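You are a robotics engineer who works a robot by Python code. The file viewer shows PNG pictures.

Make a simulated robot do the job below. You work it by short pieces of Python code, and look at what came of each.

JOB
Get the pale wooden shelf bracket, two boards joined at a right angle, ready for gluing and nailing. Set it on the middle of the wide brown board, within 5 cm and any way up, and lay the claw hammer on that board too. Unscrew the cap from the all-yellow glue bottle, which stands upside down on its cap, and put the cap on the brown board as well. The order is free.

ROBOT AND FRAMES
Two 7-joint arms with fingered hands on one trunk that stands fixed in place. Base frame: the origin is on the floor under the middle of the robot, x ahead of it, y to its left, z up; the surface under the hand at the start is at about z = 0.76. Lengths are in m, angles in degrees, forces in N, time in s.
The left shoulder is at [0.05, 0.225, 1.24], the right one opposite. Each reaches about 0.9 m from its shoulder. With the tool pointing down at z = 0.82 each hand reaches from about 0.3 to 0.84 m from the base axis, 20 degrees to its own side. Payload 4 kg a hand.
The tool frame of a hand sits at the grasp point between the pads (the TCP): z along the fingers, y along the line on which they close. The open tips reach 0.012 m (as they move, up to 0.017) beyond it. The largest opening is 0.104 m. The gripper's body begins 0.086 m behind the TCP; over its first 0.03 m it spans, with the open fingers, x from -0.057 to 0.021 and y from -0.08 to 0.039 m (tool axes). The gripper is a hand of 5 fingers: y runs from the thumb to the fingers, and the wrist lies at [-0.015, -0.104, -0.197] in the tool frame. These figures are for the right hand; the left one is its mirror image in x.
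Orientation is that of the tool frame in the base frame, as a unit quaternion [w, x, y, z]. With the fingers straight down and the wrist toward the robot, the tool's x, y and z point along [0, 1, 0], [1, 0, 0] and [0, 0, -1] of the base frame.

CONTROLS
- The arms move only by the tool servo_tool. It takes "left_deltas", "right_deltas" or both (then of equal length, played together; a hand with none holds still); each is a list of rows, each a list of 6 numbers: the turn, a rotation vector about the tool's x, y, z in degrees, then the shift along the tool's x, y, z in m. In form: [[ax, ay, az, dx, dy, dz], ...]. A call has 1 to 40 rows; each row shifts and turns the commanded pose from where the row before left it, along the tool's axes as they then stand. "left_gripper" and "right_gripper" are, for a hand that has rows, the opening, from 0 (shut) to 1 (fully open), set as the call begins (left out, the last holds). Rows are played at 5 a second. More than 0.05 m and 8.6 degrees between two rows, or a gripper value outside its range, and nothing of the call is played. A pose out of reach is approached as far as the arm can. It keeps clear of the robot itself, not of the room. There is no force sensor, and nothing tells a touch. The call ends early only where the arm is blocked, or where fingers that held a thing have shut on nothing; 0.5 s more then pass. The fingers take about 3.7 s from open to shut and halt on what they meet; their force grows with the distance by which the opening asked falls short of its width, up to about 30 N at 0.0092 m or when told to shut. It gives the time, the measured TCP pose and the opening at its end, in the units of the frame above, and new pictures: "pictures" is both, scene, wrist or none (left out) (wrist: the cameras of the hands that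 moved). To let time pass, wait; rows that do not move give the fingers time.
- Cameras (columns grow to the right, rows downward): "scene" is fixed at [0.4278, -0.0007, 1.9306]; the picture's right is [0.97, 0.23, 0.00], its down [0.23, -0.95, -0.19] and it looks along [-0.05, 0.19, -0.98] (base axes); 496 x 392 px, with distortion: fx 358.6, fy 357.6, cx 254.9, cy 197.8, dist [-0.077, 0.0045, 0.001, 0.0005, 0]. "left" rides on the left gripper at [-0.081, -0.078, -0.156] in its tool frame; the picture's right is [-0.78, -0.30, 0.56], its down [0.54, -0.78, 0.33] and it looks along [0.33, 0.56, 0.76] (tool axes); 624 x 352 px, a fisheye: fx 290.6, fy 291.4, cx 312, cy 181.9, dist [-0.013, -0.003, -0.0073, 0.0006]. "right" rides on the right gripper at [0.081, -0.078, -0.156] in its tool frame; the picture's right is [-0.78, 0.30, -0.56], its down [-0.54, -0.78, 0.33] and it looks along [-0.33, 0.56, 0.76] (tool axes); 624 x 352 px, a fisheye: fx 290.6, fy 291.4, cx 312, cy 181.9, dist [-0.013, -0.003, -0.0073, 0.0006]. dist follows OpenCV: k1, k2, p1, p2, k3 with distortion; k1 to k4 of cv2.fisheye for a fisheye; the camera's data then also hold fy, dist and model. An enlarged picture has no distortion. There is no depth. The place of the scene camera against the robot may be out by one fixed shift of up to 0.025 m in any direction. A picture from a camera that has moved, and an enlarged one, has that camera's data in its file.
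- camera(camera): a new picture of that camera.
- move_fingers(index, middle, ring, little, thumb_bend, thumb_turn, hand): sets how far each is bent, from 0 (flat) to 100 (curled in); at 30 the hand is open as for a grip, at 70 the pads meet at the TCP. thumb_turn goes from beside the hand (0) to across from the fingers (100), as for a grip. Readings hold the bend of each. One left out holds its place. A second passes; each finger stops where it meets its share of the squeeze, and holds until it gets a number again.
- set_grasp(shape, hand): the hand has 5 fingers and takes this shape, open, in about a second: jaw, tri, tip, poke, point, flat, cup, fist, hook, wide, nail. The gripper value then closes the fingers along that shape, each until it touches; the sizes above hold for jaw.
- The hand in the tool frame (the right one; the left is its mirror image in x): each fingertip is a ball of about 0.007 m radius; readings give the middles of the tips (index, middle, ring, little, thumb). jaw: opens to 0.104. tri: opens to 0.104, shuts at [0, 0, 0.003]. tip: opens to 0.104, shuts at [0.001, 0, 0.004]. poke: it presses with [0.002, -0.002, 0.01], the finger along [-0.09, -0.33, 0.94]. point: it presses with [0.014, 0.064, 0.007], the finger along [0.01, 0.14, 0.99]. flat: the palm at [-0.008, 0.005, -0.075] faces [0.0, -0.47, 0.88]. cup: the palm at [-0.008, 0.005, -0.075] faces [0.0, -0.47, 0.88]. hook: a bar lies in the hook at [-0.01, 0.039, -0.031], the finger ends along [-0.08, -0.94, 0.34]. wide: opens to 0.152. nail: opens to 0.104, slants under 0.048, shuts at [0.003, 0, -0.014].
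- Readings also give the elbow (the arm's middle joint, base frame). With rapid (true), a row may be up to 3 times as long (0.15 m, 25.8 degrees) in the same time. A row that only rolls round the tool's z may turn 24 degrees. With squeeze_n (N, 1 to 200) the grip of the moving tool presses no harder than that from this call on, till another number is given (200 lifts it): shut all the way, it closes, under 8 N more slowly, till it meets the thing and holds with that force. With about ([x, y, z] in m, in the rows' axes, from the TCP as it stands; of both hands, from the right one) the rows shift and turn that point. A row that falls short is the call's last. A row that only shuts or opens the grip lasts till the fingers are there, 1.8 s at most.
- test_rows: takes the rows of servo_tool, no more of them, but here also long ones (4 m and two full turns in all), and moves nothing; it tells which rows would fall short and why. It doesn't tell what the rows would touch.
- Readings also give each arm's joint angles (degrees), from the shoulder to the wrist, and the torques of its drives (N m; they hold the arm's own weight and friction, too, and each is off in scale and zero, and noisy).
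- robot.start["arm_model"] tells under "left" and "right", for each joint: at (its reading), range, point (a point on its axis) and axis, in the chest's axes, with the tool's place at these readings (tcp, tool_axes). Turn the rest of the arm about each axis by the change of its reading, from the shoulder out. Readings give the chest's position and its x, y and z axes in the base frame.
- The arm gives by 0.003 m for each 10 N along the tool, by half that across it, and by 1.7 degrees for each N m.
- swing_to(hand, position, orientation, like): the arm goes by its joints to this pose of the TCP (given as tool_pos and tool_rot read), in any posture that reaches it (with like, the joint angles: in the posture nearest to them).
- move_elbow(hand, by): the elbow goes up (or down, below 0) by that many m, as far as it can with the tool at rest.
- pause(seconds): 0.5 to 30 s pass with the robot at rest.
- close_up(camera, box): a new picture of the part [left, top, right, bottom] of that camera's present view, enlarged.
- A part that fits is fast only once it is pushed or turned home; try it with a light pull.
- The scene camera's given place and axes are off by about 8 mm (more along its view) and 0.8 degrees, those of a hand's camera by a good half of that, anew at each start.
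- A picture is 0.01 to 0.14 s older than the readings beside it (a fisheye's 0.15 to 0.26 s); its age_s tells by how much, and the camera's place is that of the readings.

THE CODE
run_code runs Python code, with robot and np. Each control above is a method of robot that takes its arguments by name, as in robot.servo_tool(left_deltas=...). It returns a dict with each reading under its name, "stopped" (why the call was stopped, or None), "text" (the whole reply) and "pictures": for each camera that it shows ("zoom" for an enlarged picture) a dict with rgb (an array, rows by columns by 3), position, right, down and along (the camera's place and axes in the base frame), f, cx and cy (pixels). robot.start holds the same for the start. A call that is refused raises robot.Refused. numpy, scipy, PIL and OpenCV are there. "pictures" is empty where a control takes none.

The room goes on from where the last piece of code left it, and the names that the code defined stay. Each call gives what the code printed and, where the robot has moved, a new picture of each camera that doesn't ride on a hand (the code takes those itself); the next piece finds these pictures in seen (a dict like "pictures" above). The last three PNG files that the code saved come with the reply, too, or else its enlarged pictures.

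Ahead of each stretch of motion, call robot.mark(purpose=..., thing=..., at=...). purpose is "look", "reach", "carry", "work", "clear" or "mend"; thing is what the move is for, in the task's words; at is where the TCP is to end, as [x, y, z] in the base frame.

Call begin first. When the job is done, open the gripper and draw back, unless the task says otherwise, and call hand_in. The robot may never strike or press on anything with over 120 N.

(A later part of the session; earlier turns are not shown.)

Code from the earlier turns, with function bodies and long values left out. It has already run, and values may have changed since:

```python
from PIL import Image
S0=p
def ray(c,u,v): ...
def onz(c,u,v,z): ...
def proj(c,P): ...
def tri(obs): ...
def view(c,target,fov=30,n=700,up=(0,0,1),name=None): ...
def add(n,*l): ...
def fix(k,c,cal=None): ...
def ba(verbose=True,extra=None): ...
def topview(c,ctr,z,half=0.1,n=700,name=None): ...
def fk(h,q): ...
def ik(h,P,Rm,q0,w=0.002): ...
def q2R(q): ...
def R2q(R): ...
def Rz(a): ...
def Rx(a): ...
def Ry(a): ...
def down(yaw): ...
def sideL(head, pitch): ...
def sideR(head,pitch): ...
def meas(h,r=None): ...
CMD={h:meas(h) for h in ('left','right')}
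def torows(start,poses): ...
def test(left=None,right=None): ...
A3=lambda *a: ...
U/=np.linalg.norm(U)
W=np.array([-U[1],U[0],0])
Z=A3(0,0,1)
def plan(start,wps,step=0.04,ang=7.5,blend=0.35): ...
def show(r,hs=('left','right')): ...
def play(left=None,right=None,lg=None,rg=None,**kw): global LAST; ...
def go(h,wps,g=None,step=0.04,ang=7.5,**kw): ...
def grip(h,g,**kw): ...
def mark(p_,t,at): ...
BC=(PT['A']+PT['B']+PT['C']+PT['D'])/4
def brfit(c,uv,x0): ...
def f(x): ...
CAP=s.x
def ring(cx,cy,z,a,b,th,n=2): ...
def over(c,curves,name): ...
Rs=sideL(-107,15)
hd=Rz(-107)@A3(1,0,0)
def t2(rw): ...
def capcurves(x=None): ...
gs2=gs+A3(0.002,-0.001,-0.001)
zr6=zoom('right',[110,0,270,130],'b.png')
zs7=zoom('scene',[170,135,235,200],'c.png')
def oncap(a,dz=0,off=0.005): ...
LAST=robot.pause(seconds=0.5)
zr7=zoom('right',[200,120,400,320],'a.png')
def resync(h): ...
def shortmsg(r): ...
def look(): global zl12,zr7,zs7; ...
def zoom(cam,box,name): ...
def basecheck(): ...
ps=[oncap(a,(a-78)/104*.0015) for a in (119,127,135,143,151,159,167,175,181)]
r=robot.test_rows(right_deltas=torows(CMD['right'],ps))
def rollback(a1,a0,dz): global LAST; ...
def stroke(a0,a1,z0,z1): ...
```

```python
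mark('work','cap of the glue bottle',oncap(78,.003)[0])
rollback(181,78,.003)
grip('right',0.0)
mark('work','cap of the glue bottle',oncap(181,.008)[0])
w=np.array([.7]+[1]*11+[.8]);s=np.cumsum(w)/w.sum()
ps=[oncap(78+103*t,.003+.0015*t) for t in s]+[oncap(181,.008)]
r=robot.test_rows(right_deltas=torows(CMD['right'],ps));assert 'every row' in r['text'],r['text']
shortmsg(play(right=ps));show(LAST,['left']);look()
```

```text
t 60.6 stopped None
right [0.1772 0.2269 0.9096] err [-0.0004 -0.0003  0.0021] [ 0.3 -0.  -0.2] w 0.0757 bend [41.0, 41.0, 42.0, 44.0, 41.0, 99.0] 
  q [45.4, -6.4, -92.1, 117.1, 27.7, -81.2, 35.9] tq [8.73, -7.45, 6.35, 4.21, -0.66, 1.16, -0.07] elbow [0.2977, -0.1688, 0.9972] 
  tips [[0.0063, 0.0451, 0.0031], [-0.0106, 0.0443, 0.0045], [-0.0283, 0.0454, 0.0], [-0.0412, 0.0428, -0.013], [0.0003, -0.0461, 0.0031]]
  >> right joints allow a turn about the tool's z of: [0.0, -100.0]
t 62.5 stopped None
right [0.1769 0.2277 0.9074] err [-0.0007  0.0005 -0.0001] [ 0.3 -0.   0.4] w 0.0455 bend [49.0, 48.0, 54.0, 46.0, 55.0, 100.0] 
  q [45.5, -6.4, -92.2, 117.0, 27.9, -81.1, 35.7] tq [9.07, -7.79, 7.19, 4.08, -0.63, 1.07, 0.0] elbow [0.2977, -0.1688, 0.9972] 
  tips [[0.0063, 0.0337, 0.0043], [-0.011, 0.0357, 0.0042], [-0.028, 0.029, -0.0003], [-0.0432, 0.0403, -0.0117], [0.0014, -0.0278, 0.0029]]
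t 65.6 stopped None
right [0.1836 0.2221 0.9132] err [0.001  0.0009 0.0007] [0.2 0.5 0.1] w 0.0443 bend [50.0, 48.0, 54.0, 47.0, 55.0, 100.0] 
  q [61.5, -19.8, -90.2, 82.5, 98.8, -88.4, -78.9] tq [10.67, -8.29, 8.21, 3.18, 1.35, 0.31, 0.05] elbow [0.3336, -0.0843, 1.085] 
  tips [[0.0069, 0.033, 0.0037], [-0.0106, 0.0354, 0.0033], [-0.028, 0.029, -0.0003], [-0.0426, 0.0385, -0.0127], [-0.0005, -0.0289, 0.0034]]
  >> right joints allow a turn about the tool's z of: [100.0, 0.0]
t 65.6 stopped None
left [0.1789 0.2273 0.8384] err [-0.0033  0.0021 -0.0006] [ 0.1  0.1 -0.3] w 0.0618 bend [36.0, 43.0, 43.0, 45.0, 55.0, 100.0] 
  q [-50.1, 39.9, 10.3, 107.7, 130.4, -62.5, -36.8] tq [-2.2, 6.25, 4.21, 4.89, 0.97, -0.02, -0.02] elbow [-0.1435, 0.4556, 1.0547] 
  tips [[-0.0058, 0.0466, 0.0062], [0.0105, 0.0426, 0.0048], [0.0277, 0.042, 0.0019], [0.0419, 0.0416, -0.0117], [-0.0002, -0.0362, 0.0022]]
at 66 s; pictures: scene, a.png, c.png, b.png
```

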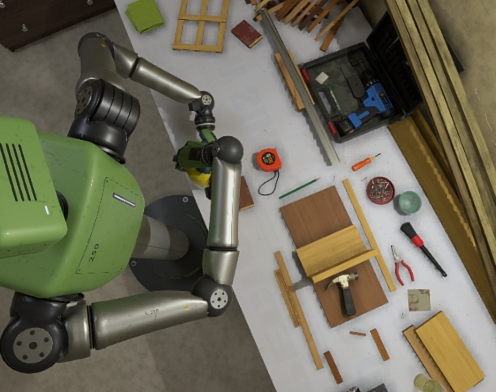

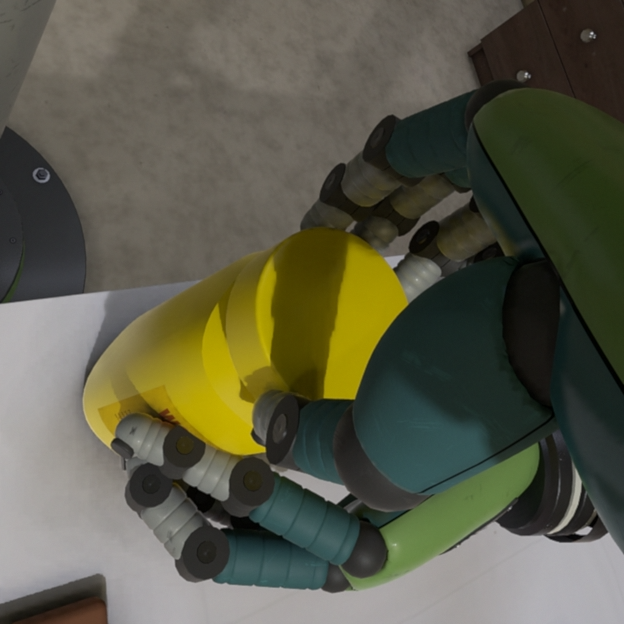

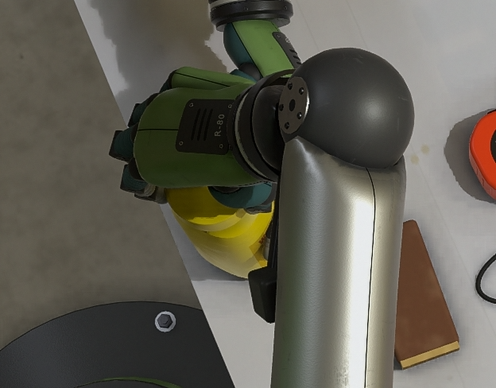

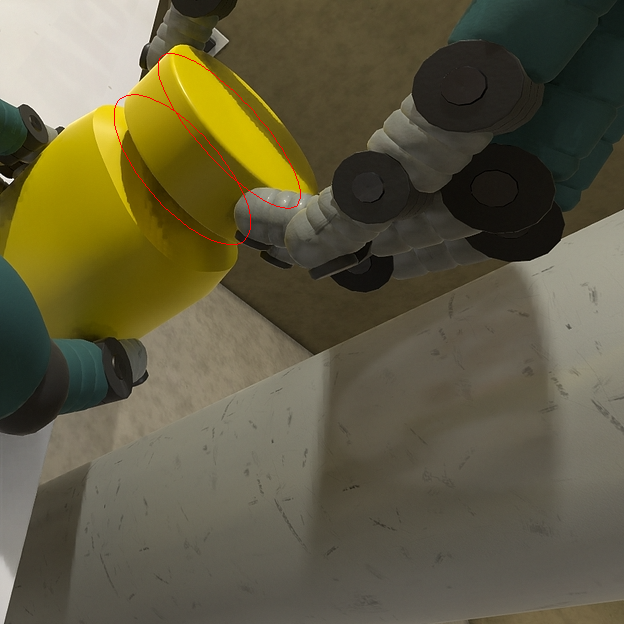

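```python
for aend in (181,177,172):
    ps=[oncap(181+(aend-181)*t,dz) for t,dz in ((0.1,.013),(.4,.021),(.8,.030),(1,.035))]
    r=robot.test_rows(right_deltas=torows(CMD['right'],ps));print(aend,r['text'][:150])
    if 'every row' in r['text']: break
assert 'every row' in r['text']
mark('work','cap of the glue bottle',ps[-1][0])
shortmsg(play(right=ps));show(LAST,['left']);look()
```

```text
181 every row is in reach
right fingertips at the last pose, as now bent (base frame): [[0.15, 0.214, 0.935], [0.148, 0.232, 0.935], [0.153, 0.249, 0.939]
t 66.8 stopped None
right [0.183  0.2218 0.9401] err [0.0004 0.0006 0.0006] [ 0.2  0.3 -0. ] w 0.0444 bend [50.0, 48.0, 54.0, 47.0, 55.0, 100.0] 
  q [63.2, -20.1, -87.6, 84.3, 100.1, -90.3, -76.3] tq [11.68, -7.4, 8.21, 2.39, 1.03, 0.38, -0.02] elbow [0.3372, -0.0868, 1.0977] 
  tips [[0.0069, 0.033, 0.0037], [-0.0114, 0.0363, 0.0048], [-0.028, 0.029, -0.0003], [-0.0426, 0.0385, -0.0127], [-0.0005, -0.0289, 0.0034]]
  >> right joints allow a turn about the tool's z of: [100.0, 0.0]
t 66.8 stopped None
left [0.1792 0.2274 0.8383] err [-0.003   0.0022 -0.0007] [ 0.2  0.1 -0.3] w 0.0618 bend [36.0, 43.0, 43.0, 45.0, 55.0, 100.0] 
  q [-50.1, 40.0, 10.3, 107.7, 130.4, -62.4, -36.7] tq [-3.01, 5.7, 4.19, 5.02, 0.92, -0.53, -0.08] elbow [-0.1419, 0.4542, 1.0524] 
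  tips [[-0.0058, 0.0466, 0.0062], [0.0105, 0.0426, 0.0048], [0.0277, 0.042, 0.0019], [0.0419, 0.0416, -0.0117], [-0.0002, -0.0362, 0.0022]]
at 67 s; pictures: scene, a.png, c.png, b.png
```

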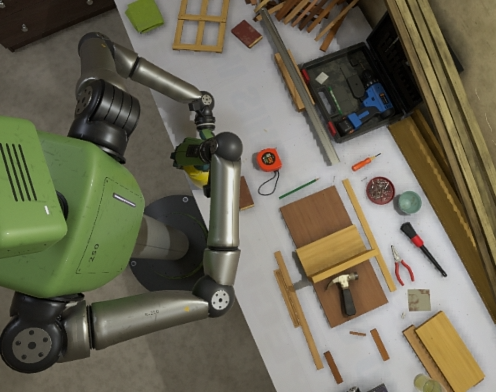

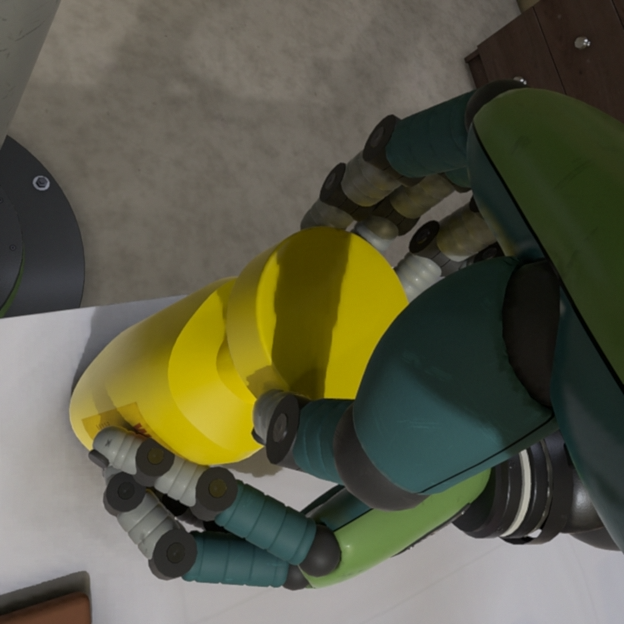

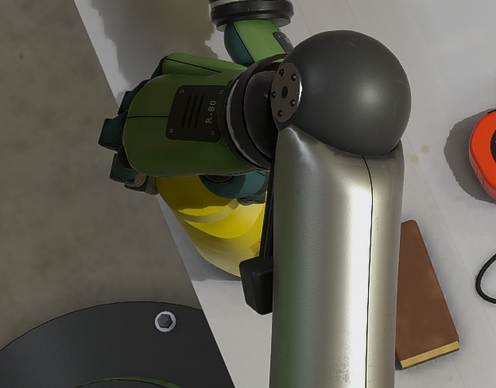

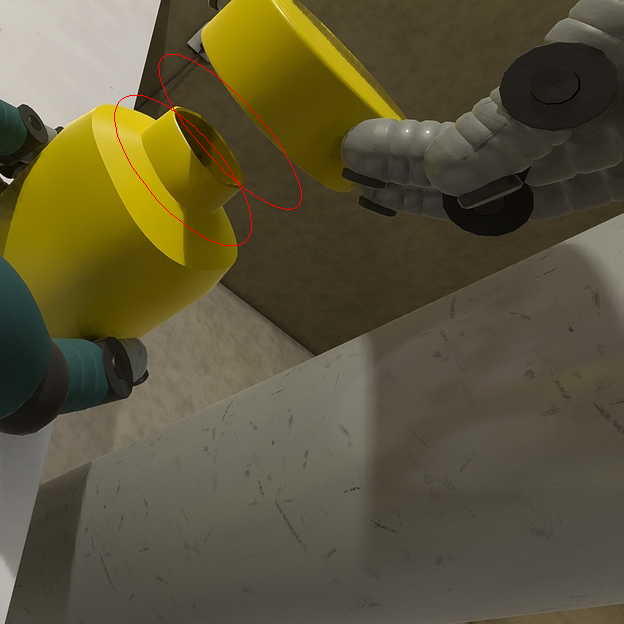

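```python
Rc=down(85);dc=BC-U*0.135-W*0.015+Rc[:,0]*0.005;dc[2]=0.7865
ps=plan(CMD['right'],[(A3(0.26,0.215,0.945),down(160)),(dc+Z*.075,Rc),(dc+Z*.015,Rc)],step=0.038)
r=robot.test_rows(right_deltas=torows(CMD['right'],ps));print(len(ps),r['text'][:300]);assert 'every row' in r['text']
mark('carry','cap of the glue bottle',dc)
shortmsg(play(right=ps))
zr8=zoom('right',[190,100,430,340],'a.png');zs8=zoom('scene',[255,170,405,335],'b.png')
L2=robot.camera(camera='left')['pictures']['left'];u,v=proj(L2,dc)[0];print(u,v)
zl13=zoom('left',[int(u-45),0,int(u+45),70],'c.png')
```

```text
16 every row is in reach
right fingertips at the last pose, as now bent (base frame): [[0.542, 0.225, 0.796], [0.56, 0.226, 0.796], [0.576, 0.218, 0.8], [0.592, 0.226, 0.812], [0.544, 0.162, 0.797]]
t 70.5 stopped None
right [0.5473 0.19   0.7969] err [ 0.0018  0.0007 -0.0046] [0.1 0.2 0.2] w 0.0445 bend [50.0, 48.0, 54.0, 47.0, 55.0, 100.0] 
  q [62.3, -6.4, -86.2, 46.7, 89.8, -46.0, -42.6] tq [18.58, -3.73, 6.12, 2.53, 0.4, 1.06, 0.02] elbow [0.3563, -0.1662, 1.0803] 
  tips [[0.0055, 0.0327, 0.0036], [-0.0114, 0.0359, 0.0048], [-0.028, 0.029, -0.0003], [-0.0426, 0.0385, -0.0127], [0.0004, -0.0287, 0.0033]]
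  >> right joints allow a turn about the tool's z of: [100.0, -20.0]
186.78995022573903 32.998197242180254
at 70 s; pictures: scene, a.png, b.png, c.png
```

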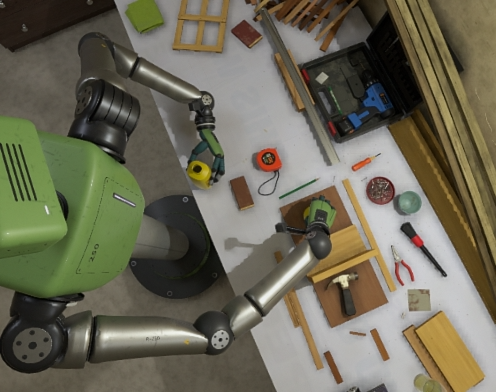

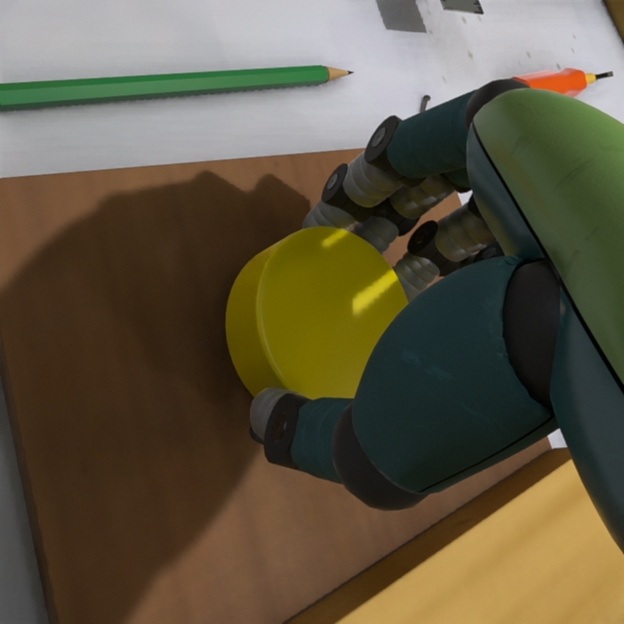

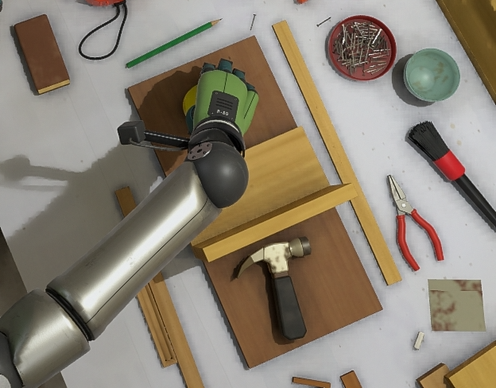

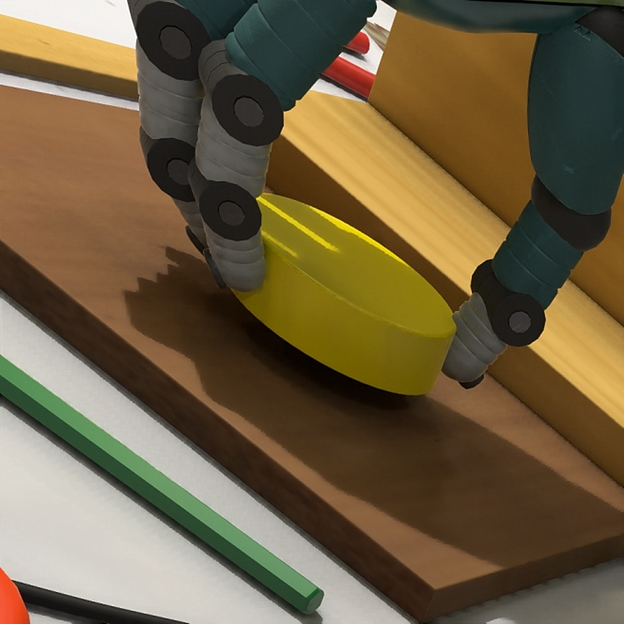

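```python
dc[2]=0.7885
mark('carry','cap of the glue bottle',dc)
go('right',[(dc,Rc)],step=0.012)
endR=A3(0.42,-0.06,1.0)
mark('clear','cap of the glue bottle',endR)
grip('right',0.78)
zl13=zoom('left',[int(u-45),0,int(u+45),70],'c.png')
ps=plan(CMD['right'],[(dc+Z*.15,Rc),(endR,down(65))])
r=robot.test_rows(right_deltas=torows(CMD['right'],ps));assert 'every row' in r['text'] and LAST['right_grip_width']>0.075
shortmsg(play(right=ps))
zs8=zoom('scene',[255,170,405,335],'b.png');zs7=zoom('scene',[160,125,250,215],'a.png')
```

```text
t 71.3 stopped None
right [0.5476 0.1927 0.7851] err [ 0.0021  0.0034 -0.0034] [0.1 0.2 0.2] w 0.0444 bend [50.0, 48.0, 54.0, 47.0, 55.0, 100.0] 
  q [61.2, -7.5, -85.7, 44.0, 90.1, -45.5, -44.9] tq [16.77, -4.49, 5.56, 2.15, 0.33, 0.93, -0.05] elbow [0.3527, -0.1583, 1.0762] 
  tips [[0.0055, 0.0327, 0.0036], [-0.0114, 0.0359, 0.0048], [-0.0282, 0.0274, 0.0008], [-0.0426, 0.0385, -0.0127], [0.0004, -0.0287, 0.0033]]
t 72.8 stopped None
right [0.5481 0.1916 0.7855] err [ 0.0026  0.0023 -0.003 ] [0.  0.2 0.2] w 0.0827 bend [39.0, 38.0, 39.0, 37.0, 38.0, 98.0] 
  q [61.1, -7.5, -85.7, 43.9, 90.1, -45.5, -45.0] tq [18.43, -4.77, 6.09, 2.79, 0.49, 0.89, -0.01] elbow [0.3526, -0.1585, 1.0765] 
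  tips [[0.0059, 0.0475, 0.0038], [-0.0108, 0.048, 0.0042], [-0.0284, 0.0474, 0.0004], [-0.043, 0.051, -0.0163], [0.0003, -0.0493, 0.0028]]
t 75.7 stopped None
right [ 0.4211 -0.0575  1.0017] err [0.0011 0.0025 0.0017] [ 0.1 -0.   0.3] w 0.0823 bend [39.0, 39.0, 39.0, 39.0, 38.0, 98.0] 
  q [79.5, 48.7, -85.9, 124.8, 74.5, -54.5, 13.0] tq [12.86, 2.35, 8.75, 0.97, -0.26, 1.31, 0.04] elbow [0.2922, -0.4756, 1.1953] 
  tips [[0.0059, 0.0475, 0.0038], [-0.0108, 0.048, 0.0042], [-0.0284, 0.0474, 0.0004], [-0.0426, 0.0491, -0.0148], [0.0003, -0.0493, 0.0028]]
  >> right joints allow a turn about the tool's z of: [140.0, -190.0]
at 76 s; pictures: scene, c.png, b.png, a.png
```

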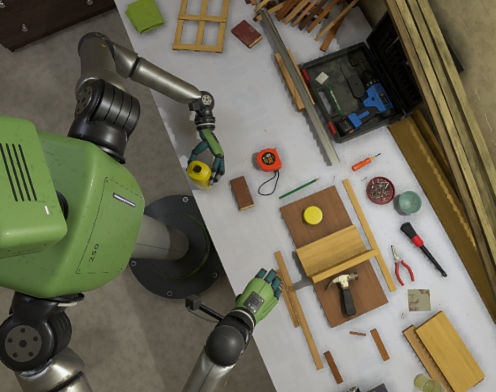

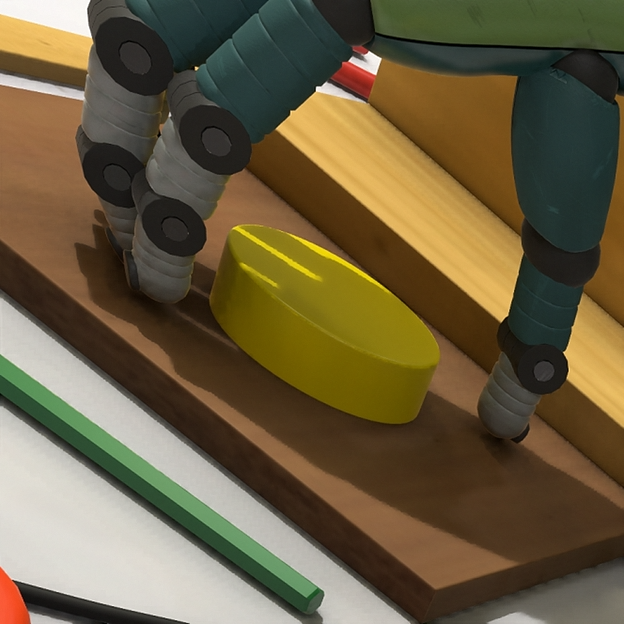

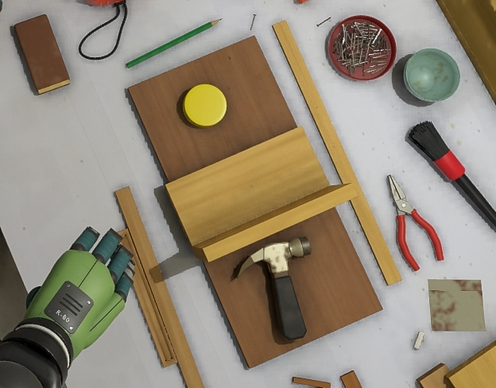

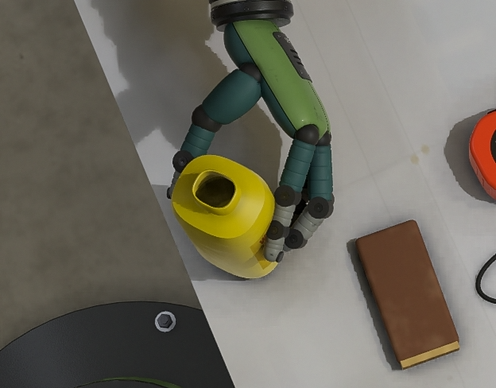

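```python
endL=gs2-hd*.14+Z*.11+A3(.04,0,0)
ps=plan(CMD['left'],[(gs2-hd*.085+Z*.01,Rs),(endL,Rs)],step=0.03)
r=robot.test_rows(left_deltas=torows(CMD['left'],ps));print(r['text'][:200]);assert 'every row' in r['text']
mark('clear','glue bottle',endL)
grip('left',1.0);assert LAST['left_grip_width']>0.092
shortmsg(play(left=ps))
zs7=zoom('scene',[160,125,250,215],'a.png');zs8=zoom('scene',[255,170,405,335],'b.png')
S1=robot.camera(camera='scene')['pictures']['scene']
Image.fromarray(np.hstack([S0['rgb'],S1['rgb']])).resize((1736,686),Image.LANCZOS).save('c.png')
```

```text
every row is in reach
left fingertips at the last pose, as now bent (base frame): [[0.304, 0.339, 0.953], [0.301, 0.346, 0.937], [0.303, 0.354, 0.922], [0.307, 0.37, 0.912], [0.226, 0.368, 0.948]]
t 77.4 stopped None
left [0.1792 0.2274 0.8383] err [-0.003   0.0022 -0.0007] [ 0.1  0.1 -0.3] w 0.1029 bend [33.0, 30.0, 30.0, 30.0, 30.0, 97.0] 
  q [-50.0, 39.9, 10.3, 107.7, 130.4, -62.5, -36.8] tq [-3.23, 5.46, 4.01, 5.1, 0.88, -0.59, -0.07] elbow [-0.1392, 0.4523, 1.0565] 
  tips [[-0.0052, 0.0539, 0.0043], [0.0115, 0.0586, 0.0033], [0.0278, 0.0607, 0.0007], [0.0431, 0.0569, -0.0185], [0.0003, -0.0603, 0.0024]]
t 79.4 stopped None
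left [0.2606 0.359  0.9503] err [-0.0025 -0.0001  0.0013] [ 0.1  0.1 -0.3] w 0.1029 bend [33.0, 30.0, 30.0, 30.0, 30.0, 97.0] 
  q [-44.6, 49.8, 31.2, 101.1, 138.5, -77.7, -20.1] tq [0.08, 8.97, 6.01, 3.7, 1.18, -0.17, -0.09] elbow [-0.091, 0.4962, 1.0752] 
  tips [[-0.0052, 0.0539, 0.0043], [0.0115, 0.0586, 0.0033], [0.0278, 0.0607, 0.0007], [0.0431, 0.0569, -0.0185], [0.0003, -0.0603, 0.0024]]
  >> left joints allow a turn about the tool's z of: [80.0, -170.0]
at 79 s; pictures: scene, a.png, b.png, c.png
```

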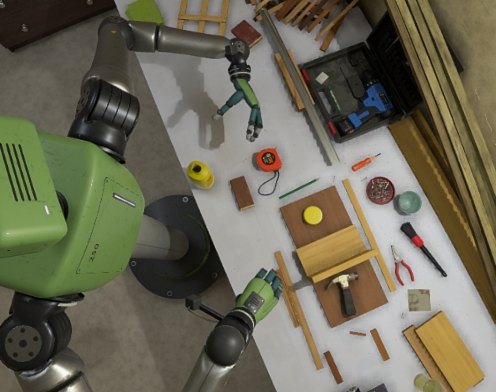

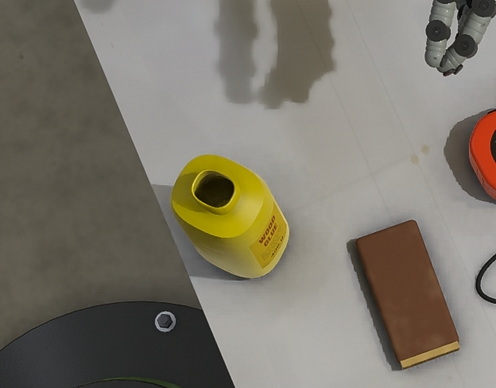

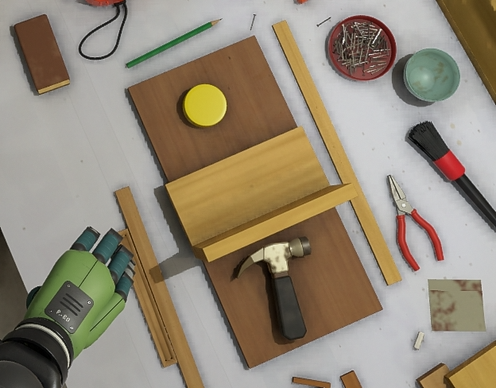

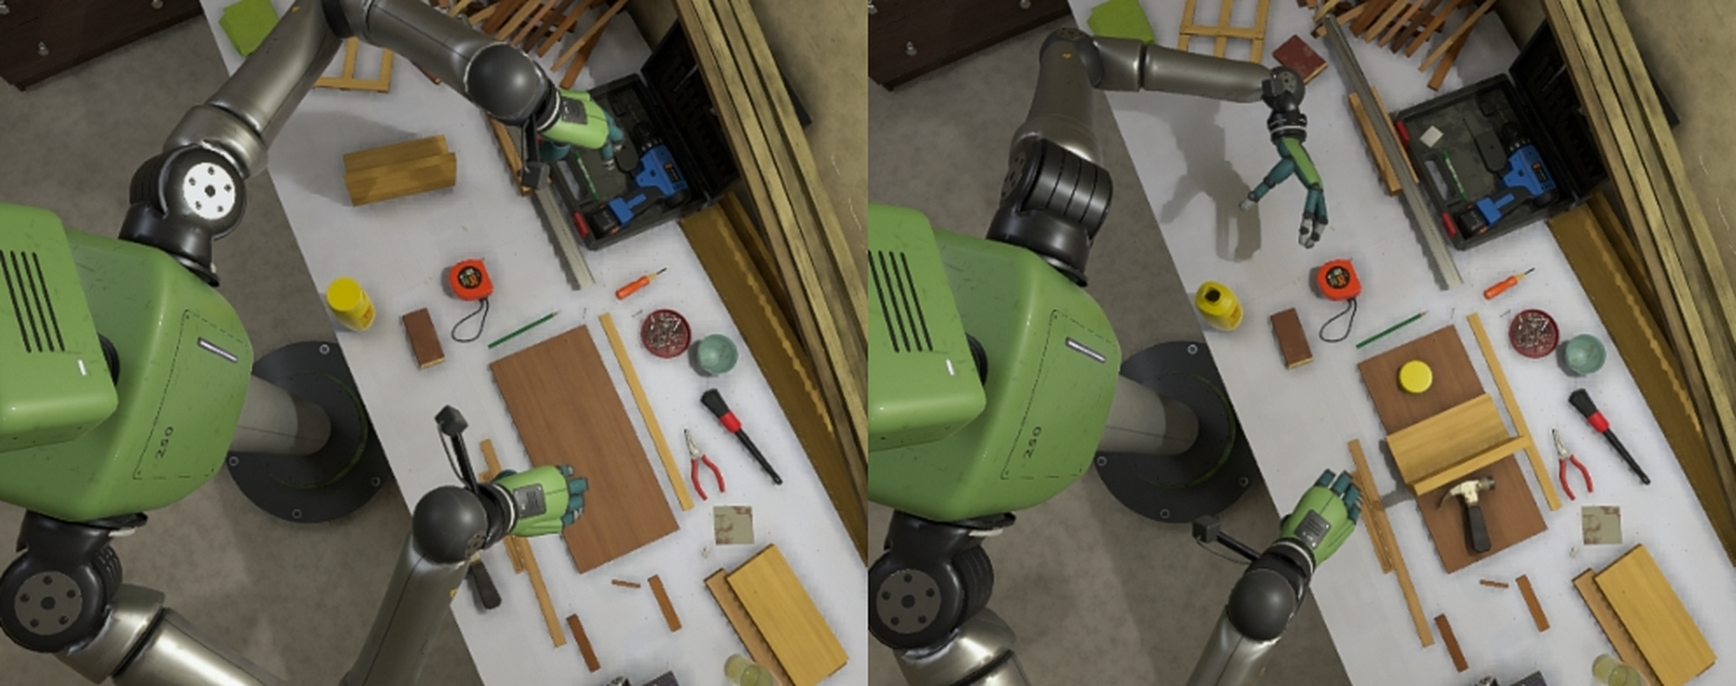

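Request:
hand_in()

```text
Handed in.
```

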